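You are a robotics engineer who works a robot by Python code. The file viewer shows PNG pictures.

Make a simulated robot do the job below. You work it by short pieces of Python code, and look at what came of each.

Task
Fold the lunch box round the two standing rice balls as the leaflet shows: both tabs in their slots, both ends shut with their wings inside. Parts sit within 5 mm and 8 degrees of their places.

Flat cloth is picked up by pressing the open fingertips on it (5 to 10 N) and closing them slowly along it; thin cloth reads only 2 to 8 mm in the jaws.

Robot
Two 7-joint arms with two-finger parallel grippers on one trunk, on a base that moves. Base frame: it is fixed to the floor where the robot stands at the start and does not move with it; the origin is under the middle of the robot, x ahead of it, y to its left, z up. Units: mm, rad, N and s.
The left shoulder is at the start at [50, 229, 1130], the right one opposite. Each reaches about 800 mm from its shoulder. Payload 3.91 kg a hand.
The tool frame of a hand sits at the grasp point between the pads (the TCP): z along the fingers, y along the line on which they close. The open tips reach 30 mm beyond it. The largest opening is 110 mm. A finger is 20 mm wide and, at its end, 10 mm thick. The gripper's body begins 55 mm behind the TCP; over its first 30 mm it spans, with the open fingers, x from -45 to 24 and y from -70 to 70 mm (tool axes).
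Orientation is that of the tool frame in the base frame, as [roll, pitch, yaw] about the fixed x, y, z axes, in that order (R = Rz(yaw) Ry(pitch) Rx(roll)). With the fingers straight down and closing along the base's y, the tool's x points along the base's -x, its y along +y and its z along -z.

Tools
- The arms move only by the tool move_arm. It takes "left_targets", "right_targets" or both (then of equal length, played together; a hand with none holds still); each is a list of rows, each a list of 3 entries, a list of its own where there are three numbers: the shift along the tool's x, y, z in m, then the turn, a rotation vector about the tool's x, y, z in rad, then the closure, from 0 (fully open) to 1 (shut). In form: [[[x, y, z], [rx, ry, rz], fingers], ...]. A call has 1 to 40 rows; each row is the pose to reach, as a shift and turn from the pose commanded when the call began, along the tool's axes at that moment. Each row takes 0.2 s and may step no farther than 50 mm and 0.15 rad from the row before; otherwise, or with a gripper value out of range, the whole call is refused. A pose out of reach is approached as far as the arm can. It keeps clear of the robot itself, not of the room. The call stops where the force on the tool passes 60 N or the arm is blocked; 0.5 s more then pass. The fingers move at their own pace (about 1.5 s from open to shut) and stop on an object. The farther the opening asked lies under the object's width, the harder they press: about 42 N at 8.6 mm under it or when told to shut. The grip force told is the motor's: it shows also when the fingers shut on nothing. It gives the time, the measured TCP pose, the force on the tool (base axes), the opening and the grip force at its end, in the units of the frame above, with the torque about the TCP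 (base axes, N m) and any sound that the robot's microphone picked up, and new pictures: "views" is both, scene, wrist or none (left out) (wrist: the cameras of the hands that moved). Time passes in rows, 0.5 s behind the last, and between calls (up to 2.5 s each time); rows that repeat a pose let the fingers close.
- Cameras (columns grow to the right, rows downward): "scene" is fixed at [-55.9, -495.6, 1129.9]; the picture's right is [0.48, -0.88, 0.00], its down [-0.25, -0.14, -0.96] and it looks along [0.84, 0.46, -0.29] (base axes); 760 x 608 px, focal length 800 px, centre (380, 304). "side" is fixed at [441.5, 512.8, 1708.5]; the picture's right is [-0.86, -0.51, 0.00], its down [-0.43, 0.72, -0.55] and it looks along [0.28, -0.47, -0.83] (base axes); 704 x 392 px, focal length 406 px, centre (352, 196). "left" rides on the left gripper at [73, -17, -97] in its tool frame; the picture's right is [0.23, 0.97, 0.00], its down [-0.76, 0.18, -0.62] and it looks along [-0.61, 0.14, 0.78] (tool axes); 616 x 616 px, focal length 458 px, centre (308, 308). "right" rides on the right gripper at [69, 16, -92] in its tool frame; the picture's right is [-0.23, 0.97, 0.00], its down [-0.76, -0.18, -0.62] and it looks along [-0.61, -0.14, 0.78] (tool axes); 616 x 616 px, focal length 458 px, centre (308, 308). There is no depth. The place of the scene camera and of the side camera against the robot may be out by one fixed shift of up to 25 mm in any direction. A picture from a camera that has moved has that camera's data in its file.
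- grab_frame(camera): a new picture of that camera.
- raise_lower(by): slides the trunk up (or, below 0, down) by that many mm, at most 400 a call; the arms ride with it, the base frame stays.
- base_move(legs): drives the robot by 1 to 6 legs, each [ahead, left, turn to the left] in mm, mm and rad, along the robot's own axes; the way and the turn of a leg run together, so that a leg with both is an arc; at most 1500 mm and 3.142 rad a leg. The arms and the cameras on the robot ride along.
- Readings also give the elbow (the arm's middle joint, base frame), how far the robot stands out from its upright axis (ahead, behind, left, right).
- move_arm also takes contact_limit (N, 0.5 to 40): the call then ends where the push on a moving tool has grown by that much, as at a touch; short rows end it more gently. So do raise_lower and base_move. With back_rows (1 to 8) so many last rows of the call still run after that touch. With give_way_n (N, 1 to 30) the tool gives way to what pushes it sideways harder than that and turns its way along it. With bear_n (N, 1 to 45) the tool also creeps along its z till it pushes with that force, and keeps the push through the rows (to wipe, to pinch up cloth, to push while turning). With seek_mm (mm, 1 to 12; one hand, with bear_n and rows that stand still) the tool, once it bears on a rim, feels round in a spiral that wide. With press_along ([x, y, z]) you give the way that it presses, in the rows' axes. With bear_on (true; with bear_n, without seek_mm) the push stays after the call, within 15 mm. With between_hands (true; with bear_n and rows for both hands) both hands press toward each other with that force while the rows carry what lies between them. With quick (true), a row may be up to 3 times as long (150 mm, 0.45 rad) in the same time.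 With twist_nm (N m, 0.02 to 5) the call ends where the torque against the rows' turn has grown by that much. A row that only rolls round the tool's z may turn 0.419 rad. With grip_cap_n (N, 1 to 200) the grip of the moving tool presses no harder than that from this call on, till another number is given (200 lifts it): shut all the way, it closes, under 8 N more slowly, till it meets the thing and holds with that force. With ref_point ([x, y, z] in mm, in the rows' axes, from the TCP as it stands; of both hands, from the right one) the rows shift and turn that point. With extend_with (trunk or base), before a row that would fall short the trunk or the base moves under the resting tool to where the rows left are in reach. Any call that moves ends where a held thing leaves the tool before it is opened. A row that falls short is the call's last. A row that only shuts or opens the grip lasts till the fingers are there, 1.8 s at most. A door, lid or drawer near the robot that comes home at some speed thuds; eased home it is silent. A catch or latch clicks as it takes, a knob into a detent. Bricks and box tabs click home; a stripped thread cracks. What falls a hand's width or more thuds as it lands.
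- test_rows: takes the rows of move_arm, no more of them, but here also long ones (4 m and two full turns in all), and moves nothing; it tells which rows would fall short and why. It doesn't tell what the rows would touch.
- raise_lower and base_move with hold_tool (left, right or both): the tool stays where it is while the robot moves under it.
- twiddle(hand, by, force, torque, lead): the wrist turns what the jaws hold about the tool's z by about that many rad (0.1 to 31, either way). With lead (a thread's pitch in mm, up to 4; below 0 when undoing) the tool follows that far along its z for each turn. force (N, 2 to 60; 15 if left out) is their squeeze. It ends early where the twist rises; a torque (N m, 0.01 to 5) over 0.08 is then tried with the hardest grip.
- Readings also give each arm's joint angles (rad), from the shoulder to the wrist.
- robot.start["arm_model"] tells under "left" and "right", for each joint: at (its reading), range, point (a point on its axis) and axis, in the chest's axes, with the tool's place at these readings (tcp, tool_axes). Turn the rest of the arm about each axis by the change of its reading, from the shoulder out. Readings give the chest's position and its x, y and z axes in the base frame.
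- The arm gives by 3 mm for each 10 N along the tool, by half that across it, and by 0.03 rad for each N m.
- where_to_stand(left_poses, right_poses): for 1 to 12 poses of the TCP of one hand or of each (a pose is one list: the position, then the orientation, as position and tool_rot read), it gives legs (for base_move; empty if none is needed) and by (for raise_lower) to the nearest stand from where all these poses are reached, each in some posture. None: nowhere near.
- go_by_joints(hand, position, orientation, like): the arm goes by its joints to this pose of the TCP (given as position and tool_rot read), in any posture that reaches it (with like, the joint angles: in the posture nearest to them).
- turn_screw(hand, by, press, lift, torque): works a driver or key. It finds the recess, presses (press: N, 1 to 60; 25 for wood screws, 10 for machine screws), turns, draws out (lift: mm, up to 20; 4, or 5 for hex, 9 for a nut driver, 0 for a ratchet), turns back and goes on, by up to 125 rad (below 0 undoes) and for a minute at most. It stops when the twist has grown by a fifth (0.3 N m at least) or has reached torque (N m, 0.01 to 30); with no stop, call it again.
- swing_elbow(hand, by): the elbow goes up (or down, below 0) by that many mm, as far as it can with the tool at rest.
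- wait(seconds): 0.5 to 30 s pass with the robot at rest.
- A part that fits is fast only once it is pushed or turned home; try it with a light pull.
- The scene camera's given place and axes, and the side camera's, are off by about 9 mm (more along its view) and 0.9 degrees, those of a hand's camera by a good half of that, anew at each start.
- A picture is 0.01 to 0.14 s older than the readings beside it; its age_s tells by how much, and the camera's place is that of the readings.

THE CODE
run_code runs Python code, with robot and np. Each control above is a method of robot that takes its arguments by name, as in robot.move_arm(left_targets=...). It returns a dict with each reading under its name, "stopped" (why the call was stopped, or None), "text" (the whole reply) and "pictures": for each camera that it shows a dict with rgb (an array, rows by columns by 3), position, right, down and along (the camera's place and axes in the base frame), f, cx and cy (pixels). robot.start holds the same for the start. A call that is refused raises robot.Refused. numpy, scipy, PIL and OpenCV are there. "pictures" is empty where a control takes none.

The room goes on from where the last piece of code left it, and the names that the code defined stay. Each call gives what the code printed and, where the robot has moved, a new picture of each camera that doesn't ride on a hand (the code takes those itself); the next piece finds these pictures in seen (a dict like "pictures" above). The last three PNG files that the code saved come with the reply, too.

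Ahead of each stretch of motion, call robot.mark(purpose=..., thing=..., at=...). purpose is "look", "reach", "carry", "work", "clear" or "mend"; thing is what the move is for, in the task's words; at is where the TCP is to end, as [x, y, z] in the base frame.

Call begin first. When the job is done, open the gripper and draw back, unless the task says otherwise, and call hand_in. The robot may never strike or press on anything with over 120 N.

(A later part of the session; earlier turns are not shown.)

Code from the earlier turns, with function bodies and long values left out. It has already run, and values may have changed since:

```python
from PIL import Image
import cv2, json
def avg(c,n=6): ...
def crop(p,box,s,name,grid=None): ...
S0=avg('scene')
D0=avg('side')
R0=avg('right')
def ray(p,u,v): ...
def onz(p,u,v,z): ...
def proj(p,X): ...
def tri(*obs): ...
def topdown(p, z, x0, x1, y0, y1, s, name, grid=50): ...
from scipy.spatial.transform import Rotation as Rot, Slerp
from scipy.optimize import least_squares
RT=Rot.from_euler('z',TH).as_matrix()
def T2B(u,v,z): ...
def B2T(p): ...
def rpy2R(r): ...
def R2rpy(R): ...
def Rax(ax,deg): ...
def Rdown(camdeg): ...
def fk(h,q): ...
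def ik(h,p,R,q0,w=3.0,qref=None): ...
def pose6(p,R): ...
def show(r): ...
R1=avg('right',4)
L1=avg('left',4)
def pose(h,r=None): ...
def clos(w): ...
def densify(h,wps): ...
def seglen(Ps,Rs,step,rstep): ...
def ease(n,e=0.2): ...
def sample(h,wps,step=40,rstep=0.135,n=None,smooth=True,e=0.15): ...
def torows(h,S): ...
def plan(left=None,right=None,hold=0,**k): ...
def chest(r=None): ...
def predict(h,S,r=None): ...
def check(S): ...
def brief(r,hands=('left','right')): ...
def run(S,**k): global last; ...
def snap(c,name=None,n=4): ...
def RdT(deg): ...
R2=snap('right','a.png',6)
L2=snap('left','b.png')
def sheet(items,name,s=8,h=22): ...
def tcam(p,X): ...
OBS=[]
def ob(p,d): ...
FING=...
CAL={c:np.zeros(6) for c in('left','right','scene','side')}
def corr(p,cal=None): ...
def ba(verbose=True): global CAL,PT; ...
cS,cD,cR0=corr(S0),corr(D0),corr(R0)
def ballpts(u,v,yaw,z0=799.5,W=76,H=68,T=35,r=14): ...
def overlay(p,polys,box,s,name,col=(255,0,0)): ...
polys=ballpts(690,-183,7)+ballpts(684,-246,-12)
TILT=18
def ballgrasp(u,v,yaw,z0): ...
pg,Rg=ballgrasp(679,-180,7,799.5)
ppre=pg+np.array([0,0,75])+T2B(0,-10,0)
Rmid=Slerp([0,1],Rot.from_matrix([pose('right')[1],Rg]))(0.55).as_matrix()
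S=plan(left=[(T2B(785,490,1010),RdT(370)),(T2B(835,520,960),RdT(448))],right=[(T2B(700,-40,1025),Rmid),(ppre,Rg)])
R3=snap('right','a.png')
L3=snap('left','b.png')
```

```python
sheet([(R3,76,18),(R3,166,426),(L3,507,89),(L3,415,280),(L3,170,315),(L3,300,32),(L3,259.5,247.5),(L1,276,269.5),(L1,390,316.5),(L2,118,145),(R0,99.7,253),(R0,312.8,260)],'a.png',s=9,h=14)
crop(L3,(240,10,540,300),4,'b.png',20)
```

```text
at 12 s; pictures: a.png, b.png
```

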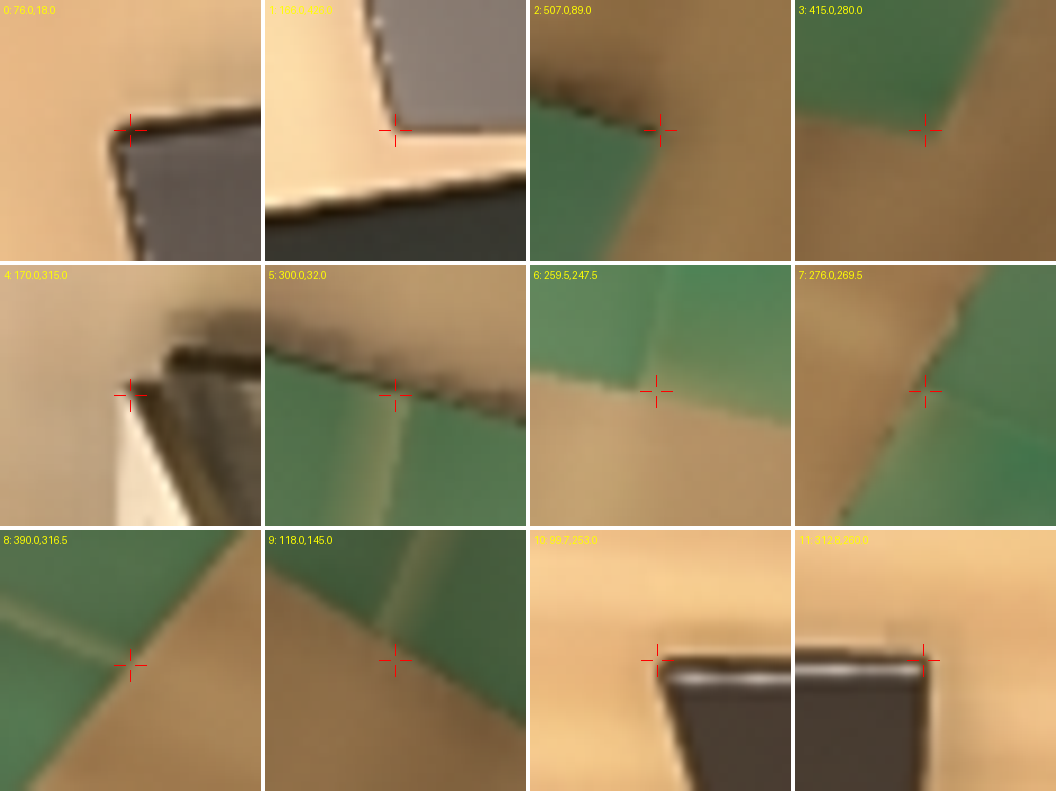

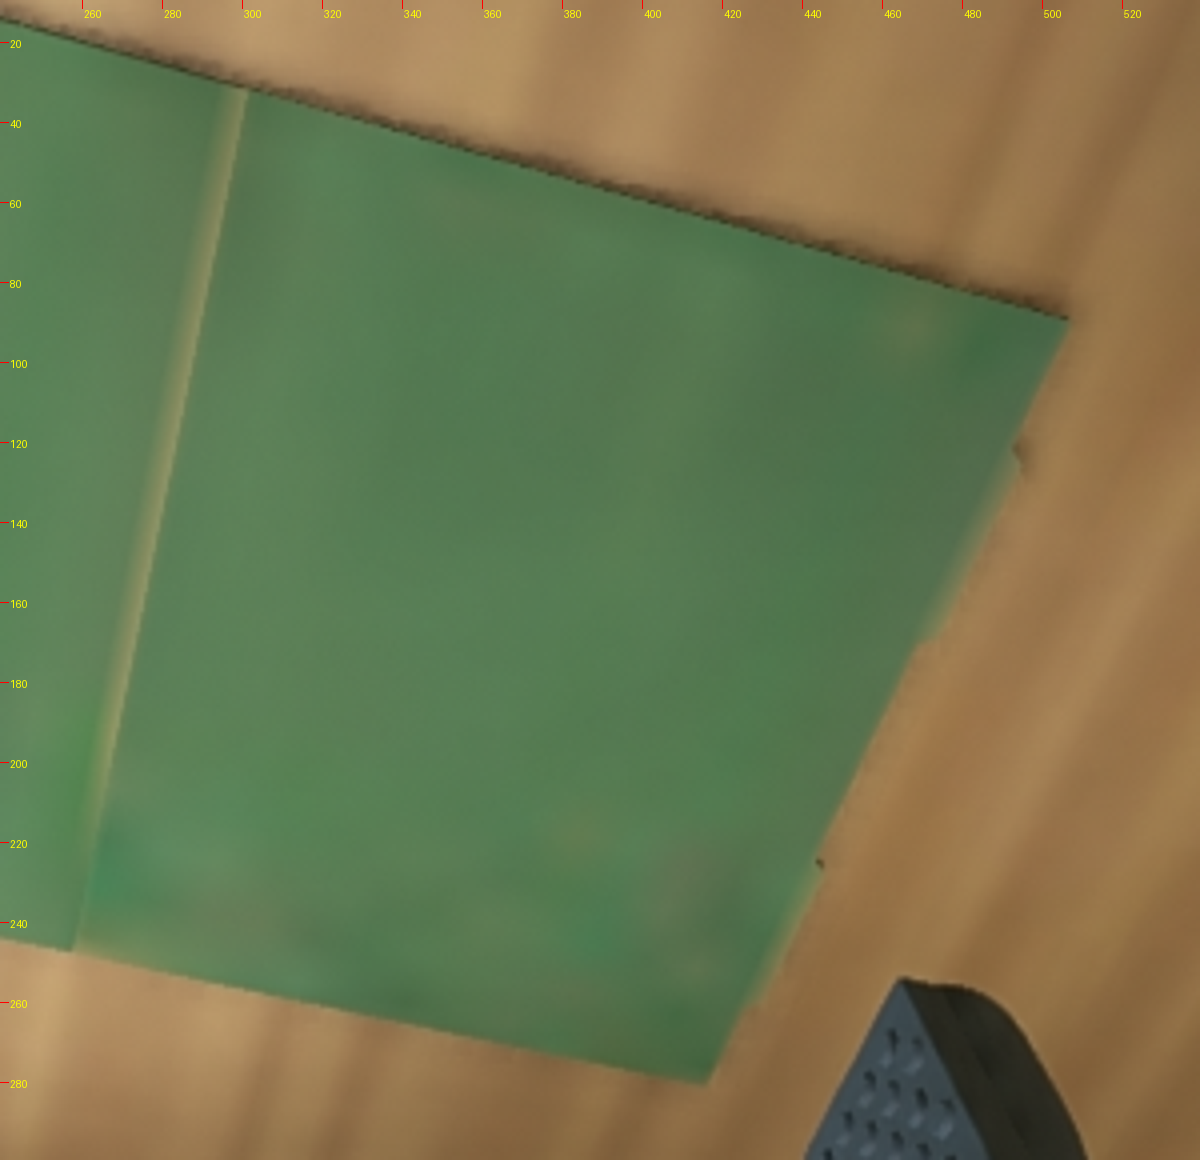

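```python
ob(R3,dict(matNL=(74.5,17.8),matNR=(166,426)))
ob(L3,dict(BL=(506.8,89.3),BR=(416,280.5),leafBL=(169,314.5),ABL=(301.3,31.3),ABR=(257.8,247.3)))
ob(L1,dict(ABL=(390.8,315.3),ABR=(276.5,269.3))); ob(L2,dict(ABL=(115.5,141.5)))
ba()
for k in('lipL','lipR','nLb','nRb','ABL','ABR','BL','BR','tLf','tRf','matNL','matNR','matFL','leafBL'): print(k,B2T(PT[k]).round(1))
def hull2(p,polys): return cv2.convexHull(proj(corr(p),np.vstack(polys)).astype(np.float32))[:,0]
def sdist(H,pts): return np.array([cv2.pointPolygonTest(H.reshape(-1,1,2),(float(a),float(b)),True) for a,b in pts])
def px(l,off,s): return np.array(l)/s-0.5+off
b1R3=px([(305,425),(340,505),(372,585),(450,612),(540,610),(620,575),(690,530),(730,480),(712,400),(682,300),(620,285),(520,318),(400,362)],(130,60),3)
b2R3=px([(375,730),(362,830),(358,910),(420,1010),(490,1035),(570,1010),(690,935),(722,860),(738,765),(680,728),(520,692),(430,682)],(130,60),3)
b1S=px([(232,110),(400,120),(525,150),(195,230),(165,370),(105,620),(110,670),(200,715),(390,750)],(550,345),8)
b2S=px([(760,290),(850,272),(1040,345),(1110,450),(1160,570),(1205,670),(1190,780),(1080,872),(930,912),(720,855),(600,760),(580,680),(640,520)],(550,345),8)
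b1R0=px([(760,215),(1020,185),(1075,230),(1160,560),(1130,740),(1000,782),(800,805),(748,620),(748,330)],(135,295),10)
b2R0=px([(300,200),(580,260),(545,480),(480,720),(430,755),(160,695),(175,520),(235,300)],(135,295),10)
def fb(x):
    W,H,T,rr=x[6:]; o=[]
    for b,sets in((x[:3],((R3,b1R3),(S0,b1S),(R0,b1R0))),(x[3:6],((R3,b2R3),(S0,b2S),(R0,b2R0)))):
        P=ballpts(*b,z0=ZM,W=W,H=H,T=T,r=rr)
        for p,pts in sets: o+=list(sdist(hull2(p,P),pts))
    return np.array(o)
ZM=float(np.mean([PT[k][2] for k in('matNL','matNR','matFL')]))+0.5
s=least_squares(fb,[674,-180,9,673,-245,-15,64,58,33,14],diff_step=None,x_scale=1,jac=lambda x:np.array([(fb(x+d)-fb(x-d))/0.2 for d in np.eye(10)*0.1]).T,loss='soft_l1'); print(s.x,np.sqrt((s.fun**2).mean()),ZM)
BX=s.x; dims=dict(W=BX[6],H=BX[7],T=BX[8],r=BX[9])
polys=ballpts(*BX[:3],z0=ZM,**dims)+ballpts(*BX[3:6],z0=ZM,**dims)
overlay(R3,polys,(200,130,420,420),4,'a.png'); overlay(S0,polys,(550,345,720,470),6,'b.png')
```

```text
rms px 0.23 finger res [ 2.8  0.5  2.4  3.6 -4.1 -1.  -4.5  0.9  3.5 -1.3  3.9  0.8 -2.7 -0.  -2.3  3.3]
left [ 4.65 -0.46 -2.  ] [-0.42  3.23 -3.62]
right [  2.34  -3.31 -17.57] [-1.99 -1.12 -8.41]
scene [-1.97  5.15 11.88] [-11.84  -6.24   2.03]
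side [-8.88 -4.53 -0.35] [-10.22  -6.25   0.86]
view deltas [[-0.0, -0.1, -0.3, 0.6, -0.3, 0.3], [-0.0, -0.4, 0.2, 0.8, 0.1, -0.6], [0.0, 0.5, -0.0, -2.0, -0.0, 0.2], [-0.0, 0.0, 0.0, -0.0, -0.0, 0.0], [-0.0, -0.0, -0.0, -0.0, -0.0, 0.0], [-0.1, 0.3, -0.1, -1.0, -0.4, 0.1], [0.4, 0.0, -0.2, 0.2, 1.2, -0.5], [-0.4, -0.5, -0.1, 1.0, -1.0, 0.3], [0.1, 0.0, 0.2, -0.0, 0.2, 0.0], [0.2, -0.1, -0.2, 0.3, 0.3, 0.1]]
outliers []
lipL [590.  572.1 800.4]
lipR [584.6 447.  800.6]
nLb [713.3 567.8 799.3]
nRb [707.7 441.1 799.9]
ABL [828.  563.  798.2]
ABR [823.2 438.4 799.8]
BL [938.9 558.3 798.1]
BR [933.6 432.9 798.3]
tLf [658.6 654.8 799.9]
tRf [646.  359.2 800.1]
matNL [576.2 -89.8 801.9]
matNR [ 574.9 -308.4  802.1]
matFL [753.9 -90.8 801.4]
leafBL [768.2 372.7 803.6]
[ 673.4  -179.02   13.33  671.21 -243.05  -15.18   60.53   61.58   31.43   15.64] 2.131345473019692 802.2980081084542
at 12 s; pictures: a.png, b.png
```

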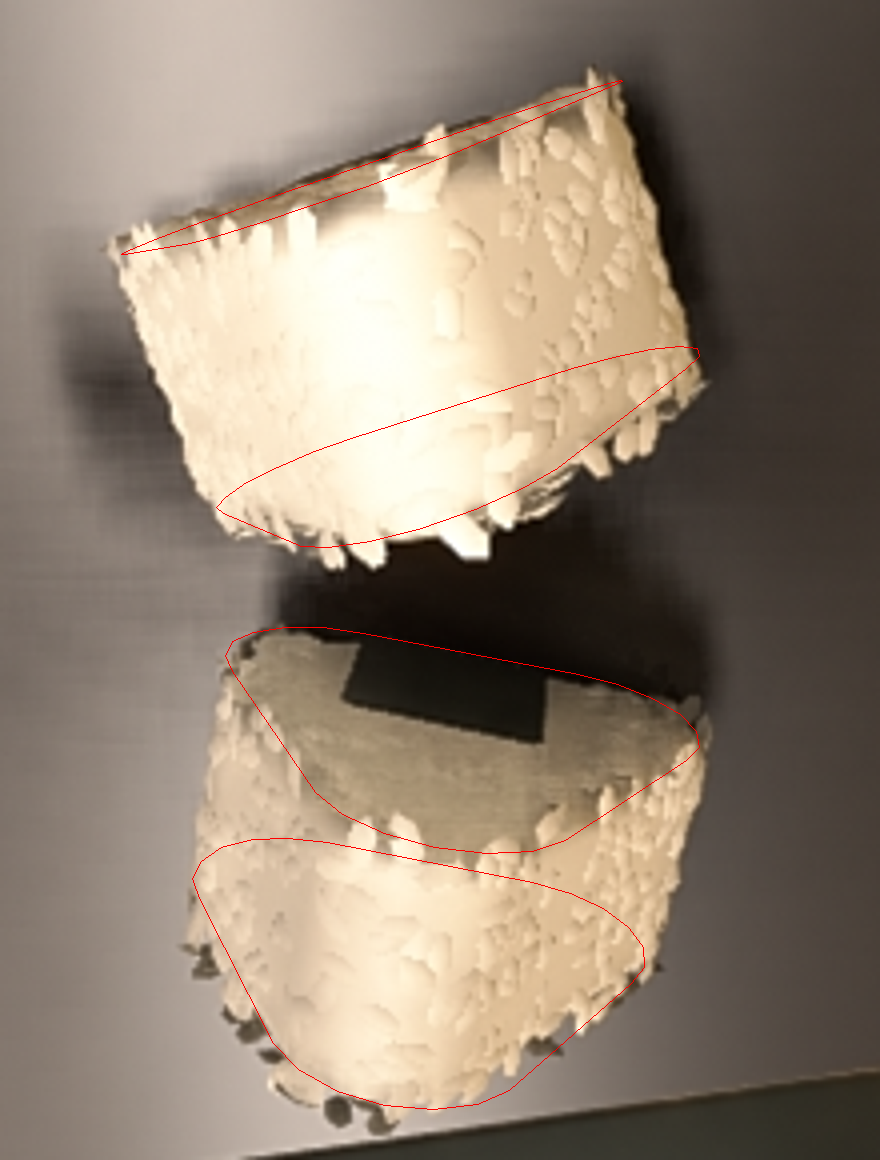

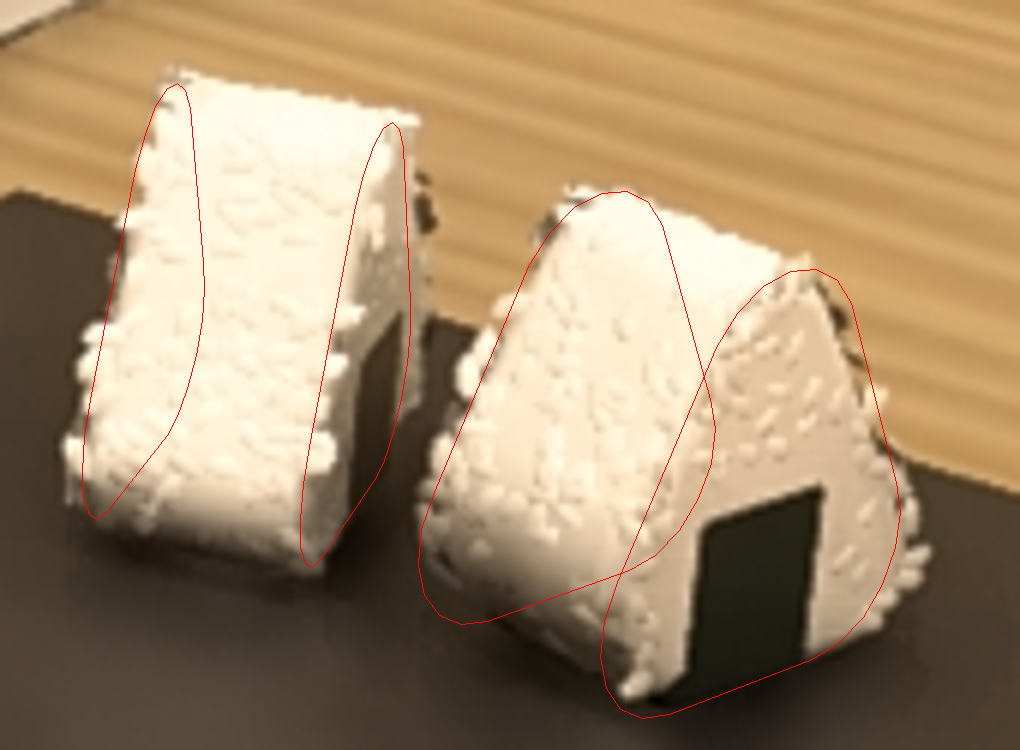

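```python
ZT=799.5; ZM=802.3
pg,Rg=ballgrasp(673.6,-180,11,ZM+0.7)
S=plan(right=[(pg+[0,0,35]+T2B(0,-3,0),Rg,clos(92)),(pg,Rg,clos(84))],step=16,e=0.3)
S['right']+=[(pg,Rg,clos(84)),(pg,Rg,1.0),(pg,Rg,1.0)]
robot.mark(purpose='reach',thing='first rice ball',at=pg.tolist())
r=run(S,grip_cap_n=6)
R4=snap('right','a.png')
```

```text
t 15.4 stopped None | sound: []
right T [ 677.12 -187.12  838.6 ] rpy [3.141, -0.308, 1.509] F_T [ 0.48  0.13 -0.8 ] tq [0.0, -0.03, -0.01] w 60.3 g 5.9 elbowT [ 421. -333. 1129.] q [1.471, 1.766, -1.857, 1.939, -1.365, 1.164, -1.494]
at 15 s; pictures: scene, side, a.png
```

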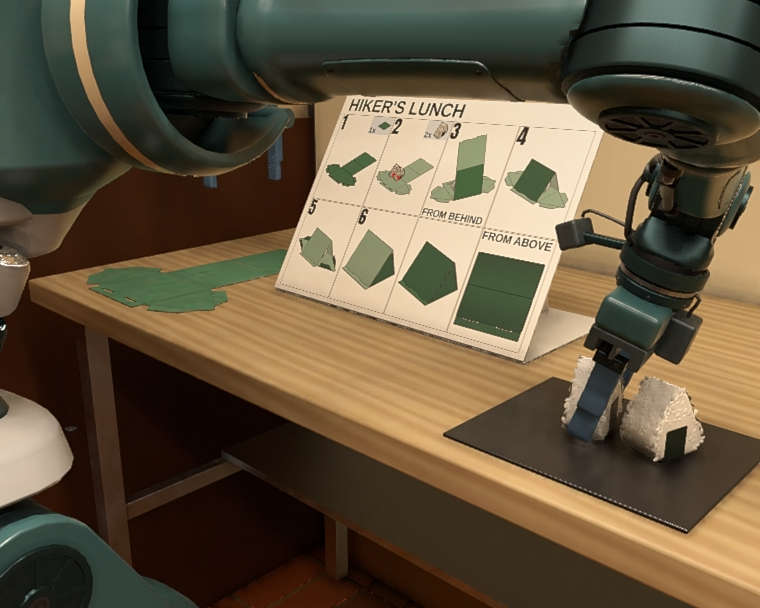

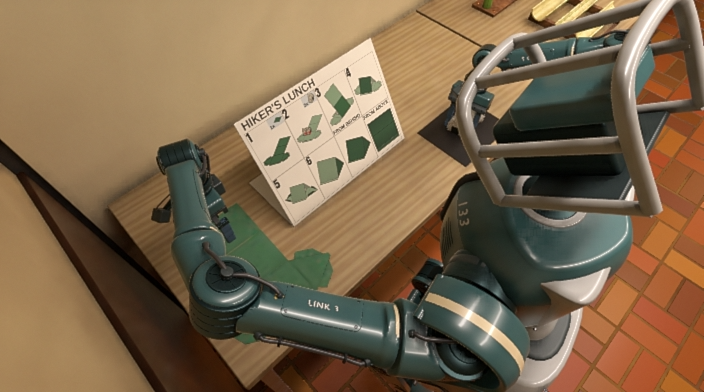

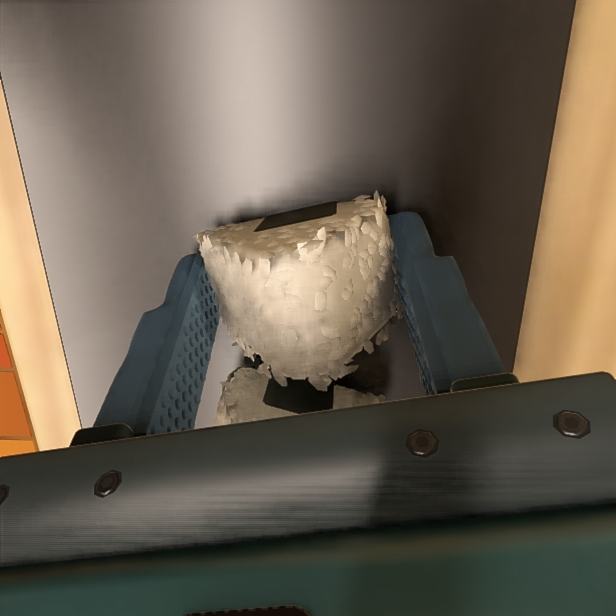

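```python
c=corr(R4)
n0,n1=[B2T(onz(c,u,v,ZM)) for u,v in((262,217),(337,201))]; print('nori bottom',n0,n1,np.degrees(np.arctan2(*(n1-n0)[1::-1])))
crop(R4,(180,170,420,400),5,'b.png',10)
def blankframe():
    P={k:B2T(v) for k,v in PT.items()}
    Lm=np.mean([P[k] for k in('nLf','nLb','Lf0','Lb0','Lf1','Lb1','Lf2','Lb2','tLf','tLb')],0); Rm=np.mean([P[k] for k in('nRf','nRb','Rf0','Rb0','Rf1','Rb1','Rf2','Rb2','tRf','tRb')],0)
    O=(Lm+Rm)/2; a1=np.degrees(np.arctan2(*(Lm-Rm)[1::-1]))-90
    d=(P['BL']+P['BR']-P['lipL']-P['lipR']); a2=np.degrees(np.arctan2(d[1],d[0]))
    return O,a1,a2
O,a1,a2=blankframe(); print(O,a1,a2)
BO=np.array([O[0],O[1],ZT]); BY=(a1+a2)/2
def K2B(a,b,z): return RT@(BO+Rax([0,0,1],BY)@np.array([a,b,z],float))
def B2K(p): return (B2T(p)-BO)@Rax([0,0,1],BY)
for k,v in PT.items():
    if k[0] in 'lnLRtAB' and 'leaf' not in k: print(k,B2K(v).round(1),end='; ')
# ball in the tool frame
yaw=11.0; pc,Rc=pose('right'); Rz=Rax([0,0,1],yaw)
mid=(n0+n1)/2; tc=B2T(pc); ax=Rz[:,0]; nv=Rz[:,1]
bc=ax*(tc@ax)+nv*(mid@nv-16.7); bc[2]=ZM; print('\nball centre',bc)
HB=(Rc.T@(RT@bc-pc), Rc.T@RT@Rz)
def placepose(b,dz):
    Rb=RT@Rax([0,0,1],BY); R=Rb@HB[1].T; return K2B(0,b,1.2+dz)-R@HB[0],R
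pp,Rp=placepose(20,28)
up=pc+[0,0,55]
S=plan(right=[(up+T2B(0,15,0),Rc),(T2B(672,-60,925),Slerp([0,1],Rot.from_matrix([Rc,Rp]))(0.2).as_matrix()),(T2B(660,330,915),Rp),(pp+T2B(0,-30,14),Rp),(pp,Rp)],step=36,e=0.25)
o=predict('right',S['right']); print(len(o),max(x[1] for x in o),o[-1],[x[2][3].round(2) for x in o[::3]])
robot.mark(purpose='carry',thing='first rice ball',at=pp.tolist())
r=run(S)
R5=snap('right','a.png')
```

```text
nori bottom [ 659.91 -165.33  802.3 ] [ 686.27 -159.94  802.3 ] 11.558891334764585
[657.19 506.73 800.21] -2.427232898852594 -2.288894450988111
lipL [-69.8  62.5   0.9]; nLf [-53.5  62.2   2. ]; Lf0 [-47.4  72.9   1.6]; Lf1 [-61.5  88.1   0.9]; Lf2 [-39.4 125.9   1.5]; Lf3 [-10.9 136.5   1.7]; tLf [ -4.7 148.    0.4]; tLb [  4.9 148.6   0.3]; Lb3 [ 11.8 137.2   0.1]; Lb2 [ 39.5 127.3  -0.1]; Lb1 [61.8 88.4 -0.3]; Lb0 [48.  73.9 -0.2]; nLb [53.6 63.3 -0.2]; BL [279.4  63.1  -1.4]; BR [279.2 -62.4  -1.2]; nRb [ 53.2 -63.5   0.4]; Rb0 [ 47.8 -73.6   1.4]; Rb1 [ 61.5 -88.3   0.8]; Rb2 [  39.6 -126.3    0.4]; Rb3 [  11.2 -136.8    1. ]; tRb [   4.9 -147.9    0.7]; tRf [  -5.1 -147.9    0.6]; Rf3 [ -11.4 -136.6    1.8]; Rf0 [-47.5 -73.6   1. ]; nRf [-53.9 -62.9   1.1]; lipR [-70.  -62.6   1.1]; Rf2 [ -39.7 -126.6    0.8]; Rf1 [-61.9 -88.3   0.9]; ABL [168.4  63.3  -1.3]; ABR [168.7 -61.5   0.3]; 
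ball centre [ 675.57 -179.17  802.3 ]
26 0.00017482719261579762 (array([ 645.01,  162.94, 1083.34]), np.float64(0.0001019970560292563), array([ 1.4 , -0.38, -1.68,  1.  , -1.7 ,  1.15,  0.08])) [np.float64(1.96), np.float64(2.05), np.float64(2.25), np.float64(2.35), np.float64(2.29), np.float64(2.08), np.float64(1.77), np.float64(1.38), np.float64(1.07)]
t 21.0 stopped None | sound: []
right T [656.17 516.54 866.4 ] rpy [-3.139, -0.307, 1.275] F_T [ 0.37 -0.63 -0.3 ] tq [-0.05, 0.03, 0.01] w 60.3 g 5.4 elbowT [ 649.  163. 1086.] q [1.435, -0.377, -1.695, 1.025, -1.669, 1.136, 0.094]
at 21 s; pictures: scene, side, b.png, a.png
```

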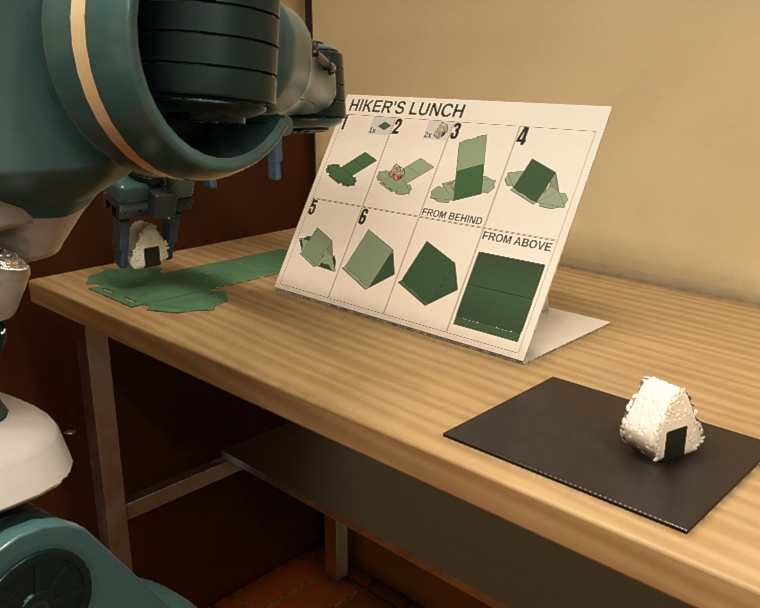

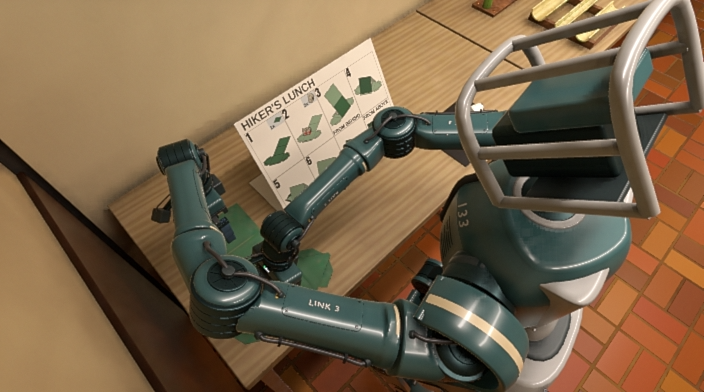

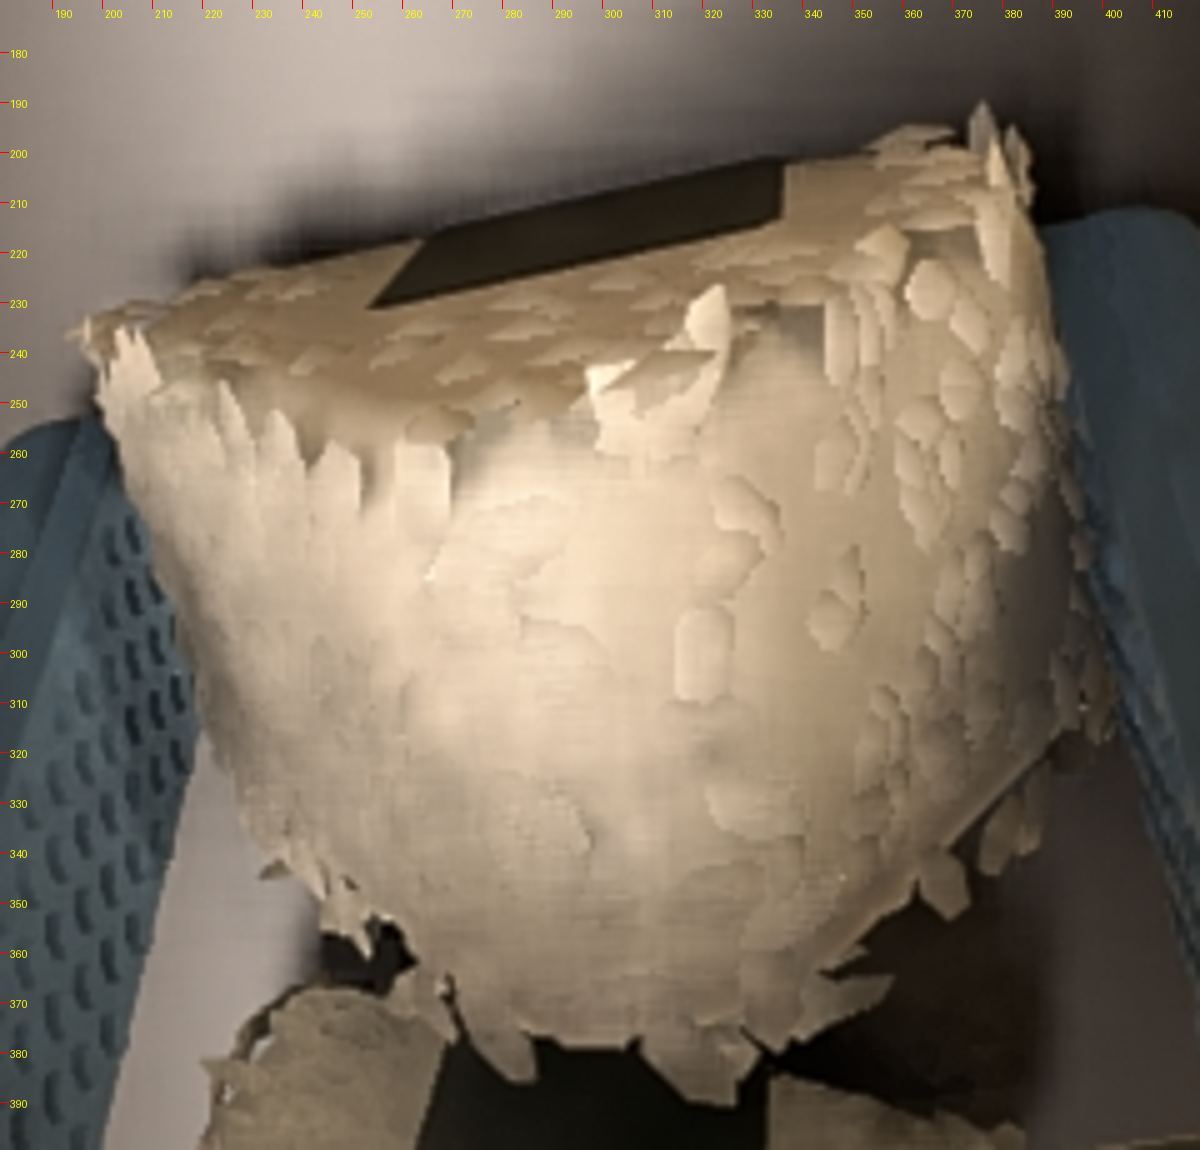

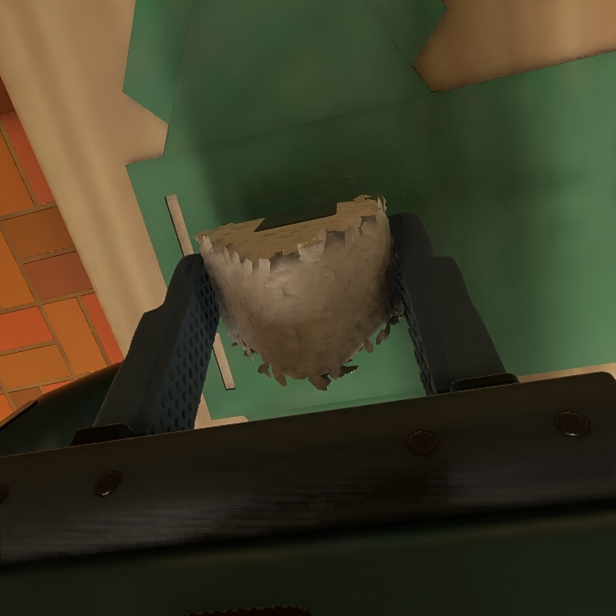

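```python
def gam(p,g=0.6): q=dict(p); q['rgb']=(255*(p['rgb']/255.)**g).astype(np.uint8); return q
ks=['lipL','nLf','Lf0','Lf1','nLb','Lb0','Lb1','lipR']
c=corr(R5); G=gam(R5)
sheet([(G,*proj(c,PT[k])) for k in ks],'a.png',s=9,h=14)
print(B2K(pose('right')[0]+pose('right')[1]@HB[0]))
crop(gam(R5),(110,150,260,430),4,'b.png',10)
```

```text
[-1.53 17.84 30.59]
at 21 s; pictures: a.png, b.png
```

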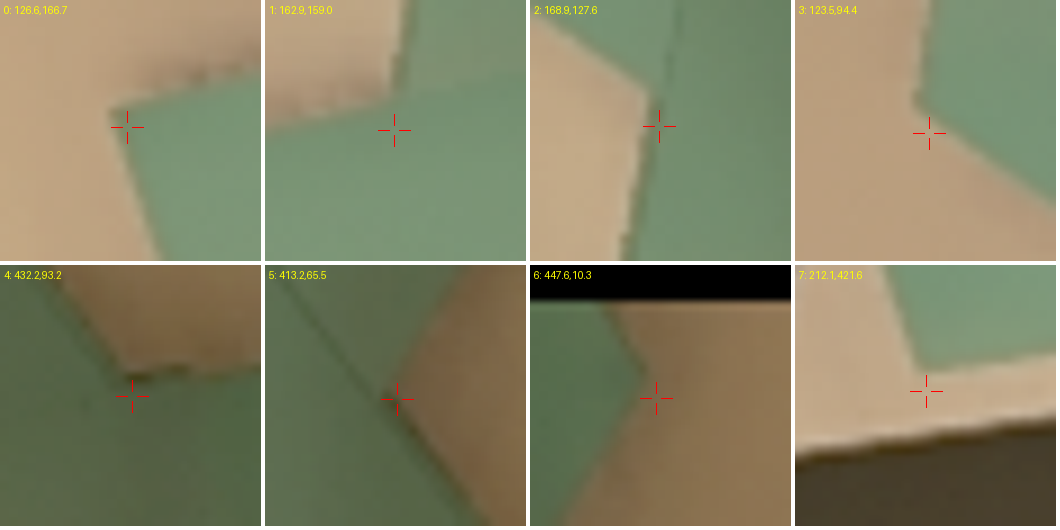

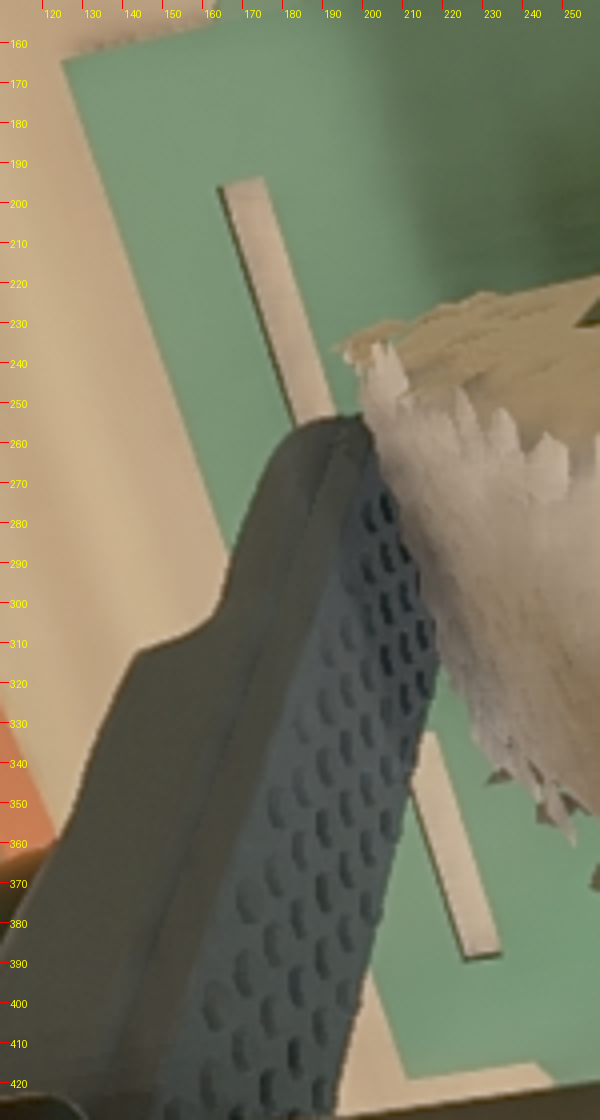

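```python
ob(R5,dict(lipL=(124.7,164.5),nLf=(162.9,155.3),Lf0=(168.2,124.2),Lf1=(121.9,91.3),nLb=(431.5,91),Lb0=(412.2,65.3),Lb1=(446.8,7.2),lipR=(211.3,419.5)))
ba(False); O,a1,a2=blankframe(); print(O,a1,a2)
BO=np.array([O[0],O[1],ZT]); BY=(a1+a2)/2
pp,Rp=placepose(20,-3)
S=plan(right=[(placepose(20,8)[0],Rp),(pp,Rp)],step=5,e=0.1)
robot.mark(purpose='carry',thing='first rice ball',at=placepose(20,0)[0].tolist())
r=run(S,contact_limit=2.5); print(r['text'][:300])
print('ball',B2K(pose('right')[0]+pose('right')[1]@HB[0]))
R6=snap('right','a.png'); c=corr(R6)
print([B2K(onz(c,u,v,ZT+1.2)) for u,v in((264,217),(336.5,200.7))])
```

```text
[657.19 507.02 800.08] -2.4344106112824875 -2.316701918219516
t 23.2 stopped stopped in row 8 (right hand): the force on the tool changed by as much as was asked; the commanded pose now lies on the row's line, as far along as the tool got | sound: []
right T [658.9  520.35 836.3 ] rpy [-3.14, -0.31, 1.273] F_T [ 0.08 -0.29  0.6 ] tq [0.03, 0.03, 0.0] w 60.3 g 5.2 elbowT [ 638.  168. 1072.] q [1.377, -0.398, -1.731, 0.965, -1.689, 1.091, 0.065]
time_s: 23.2
left_position: [939.1, 293.6, 960.0]
left_tool_rot: [-3.137, -0.002, 1.282]
left_ft_force: [-0.5, 0.3, 0.2]
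left_torque: [0.02, 0.03, -0.02]
left_width: 109.9
left_grip_force: 0.1
left_joint angles: [1.854, 0.485, -2.037, 1.14, -1.203, 1.391, 1.895]
left_elbow: [686.4, 449.1, 1197.2]
ri
ball [ 1.1  21.56  0.52]
[array([-10.77,  37.88,   1.2 ]), array([15.23, 38.33,  1.2 ])]
at 23 s; pictures: scene, side, a.png
```

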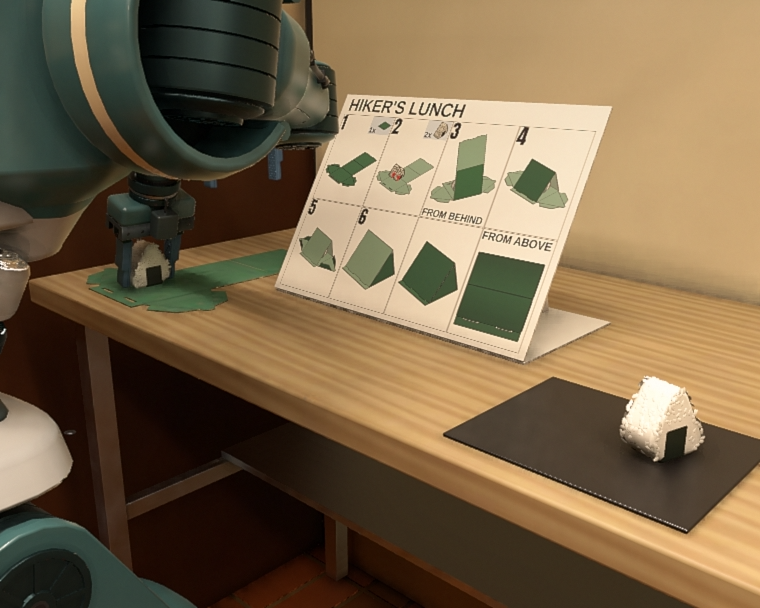

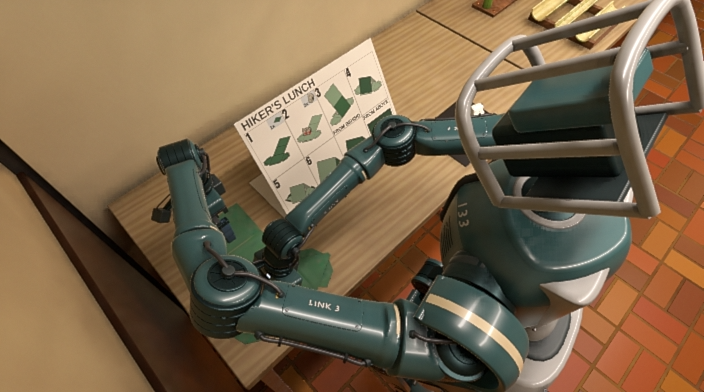

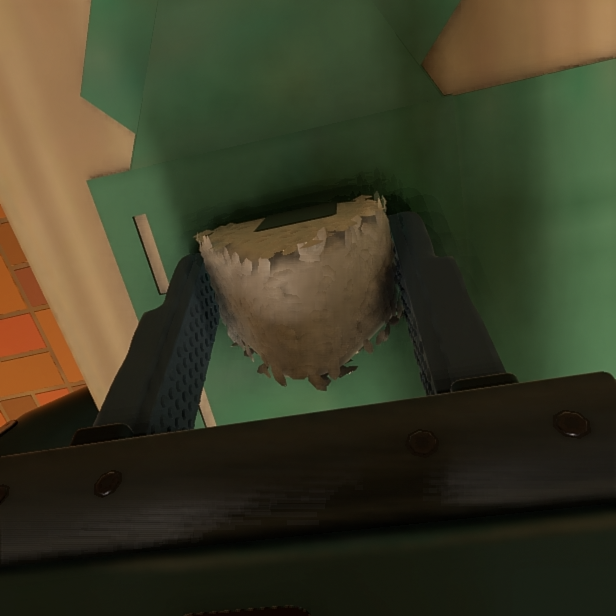

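```python
print([B2K(onz(c,u,v,ZT+1.2)) for u,v in((87.5,180),(131,169.5),(443,95.5),(134,215.5),(145,213),(160,294),(168,292))])
# rectify the leaflet from R2
g=[PT[k] for k in('g34m','g23m','g12m','g34b','g23b','g12b')]
ex=g[0]-g[2]+g[3]-g[5]; ex/=np.linalg.norm(ex); ey=(g[3]+g[4]+g[5]-g[0]-g[1]-g[2]); ey-=ex*(ey@ex); ey/=np.linalg.norm(ey)
def rect(p,o,w,h,s):
    X,Y=np.meshgrid(np.arange(w*s)/s,np.arange(h*s)/s); uv=proj(corr(p),o+X[...,None]*ex+Y[...,None]*ey).astype(np.float32)
    return cv2.remap(p['rgb'],uv[...,0],uv[...,1],cv2.INTER_CUBIC)
im=rect(R2,PT['g12m']-ey*100,102,80,12); Image.fromarray(im).save('a.png')
```

```text
[array([-69.07,  62.83,   1.2 ]), array([-52.37,  62.96,   1.2 ]), array([53.84, 63.42,  1.2 ]), array([-56.86,  47.7 ,   1.2 ]), array([-52.56,  47.75,   1.2 ]), array([-57.23,  17.39,   1.2 ]), array([-53.89,  17.58,   1.2 ])]
at 23 s; pictures: a.png
```

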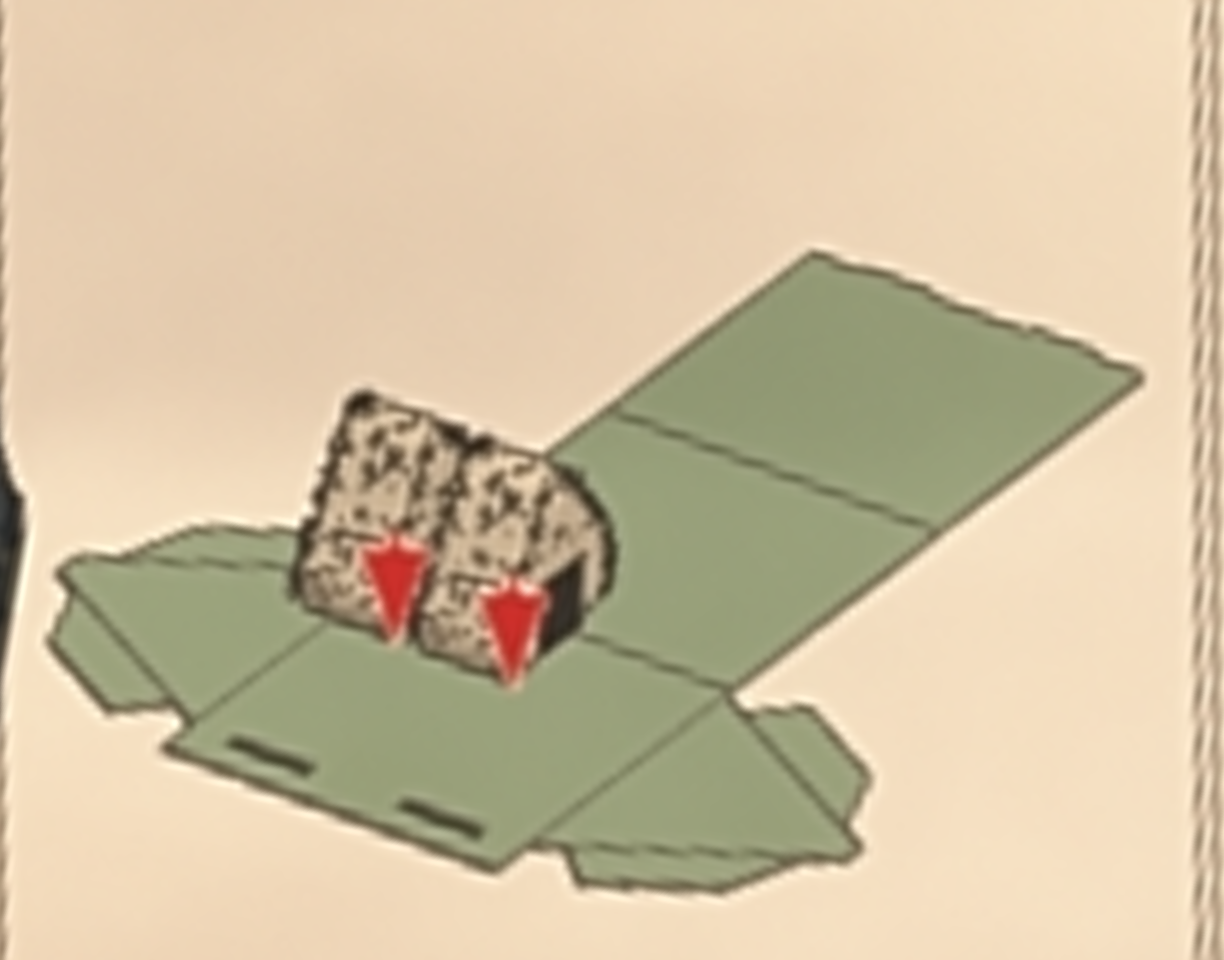

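```python
pc,Rc=pose('right')
robot.mark(purpose='clear',thing='first rice ball',at=(pc+T2B(0,-45,50)).tolist())
S={'right':[(pc,Rc,clos(84))]+sample('right',[(pc+T2B(0,-4,14),Rc,clos(84)),(pc+T2B(0,-60,45),Rc,clos(84))],step=22,e=0.3)}
S['right']=[(p,R,clos(84)) for p,R,g in S['right']]
r=run(S); R7=snap('right','a.png')
pg,Rg=ballgrasp(671.5,-243.3,-16,ZM+0.7)
Rm=Slerp([0,1],Rot.from_matrix([Rc,Rg]))(0.8).as_matrix()
S=plan(right=[(T2B(672,150,915),Slerp([0,1],Rot.from_matrix([Rc,Rg]))(0.3).as_matrix()),(T2B(676,-150,910),Rm),(pg+T2B(2,10,35),Rg),(pg,Rg)],step=36,e=0.25)
o=predict('right',S['right']); print(len(o),max(x[1] for x in o),o[-1])
S['right']+=[(pg,Rg,clos(84)),(pg,Rg,1.0),(pg,Rg,1.0)]
robot.mark(purpose='reach',thing='second rice ball',at=pg.tolist())
r=run(S,grip_cap_n=6); R8=snap('right','b.png')
```

```text
t 25.4 stopped None | sound: []
right T [659.48 461.   881.7 ] rpy [3.141, -0.31, 1.273] F_T [-0.19 -0.46 -1.  ] tq [-0.01, 0.01, -0.01] w 84.1 g 0.1 elbowT [ 682.  105. 1104.] q [1.491, -0.161, -1.693, 1.358, -1.691, 1.143, 0.218]
26 0.00015982861620269463 (array([ 370.49, -331.38, 1118.76]), np.float64(3.592211509471195e-05), array([ 1.59,  1.93, -1.93,  1.87, -1.37,  1.13, -1.25]))
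t 33.3 stopped None | sound: []
right T [ 669.25 -251.75  838.6 ] rpy [3.138, -0.317, 1.045] F_T [0.67 0.59 0.  ] tq [0.01, 0.0, 0.02] w 60.7 g 4.8 elbowT [ 367. -331. 1117.] q [1.592, 1.934, -1.936, 1.864, -1.363, 1.126, -1.269]
at 33 s; pictures: scene, side, a.png, b.png
```

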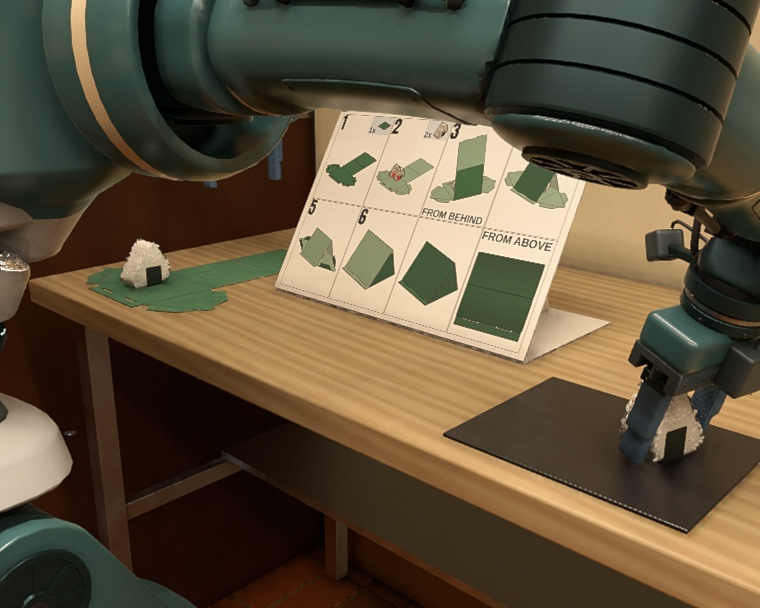

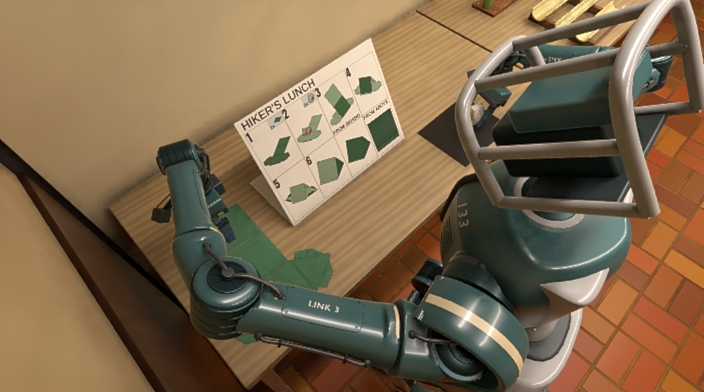

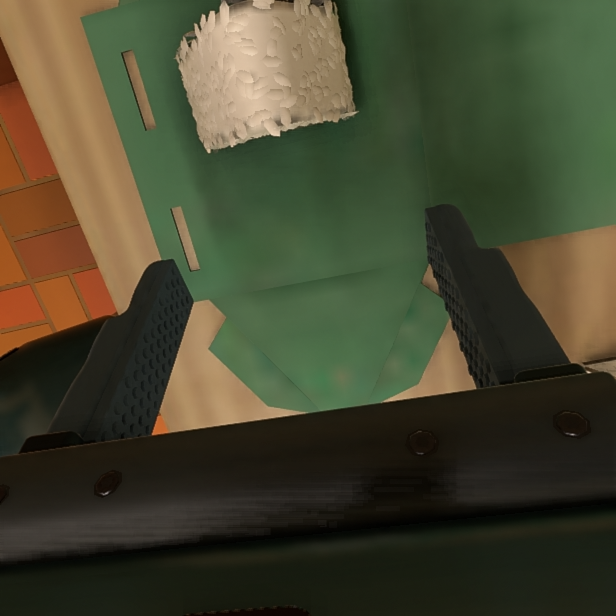

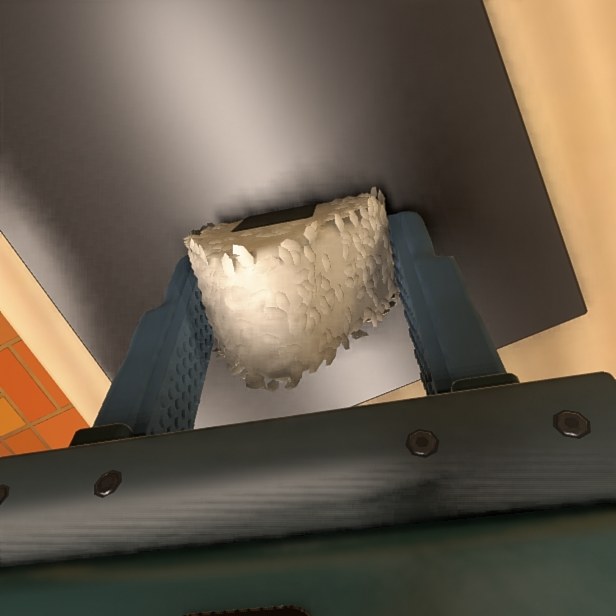

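```python
crop(gam(R8,0.8),(170,170,420,400),5,'a.png',10)
s=avg('scene',3); crop(gam(s,0.7),(590,350,750,480),7,'b.png',10)
overlay(R8,ballpts(671.5,-243.3,-16,z0=ZM,W=61,H=59,T=33.4,r=14),(170,170,420,400),4,'c.png')
```

```text
at 33 s; pictures: a.png, b.png, c.png
```

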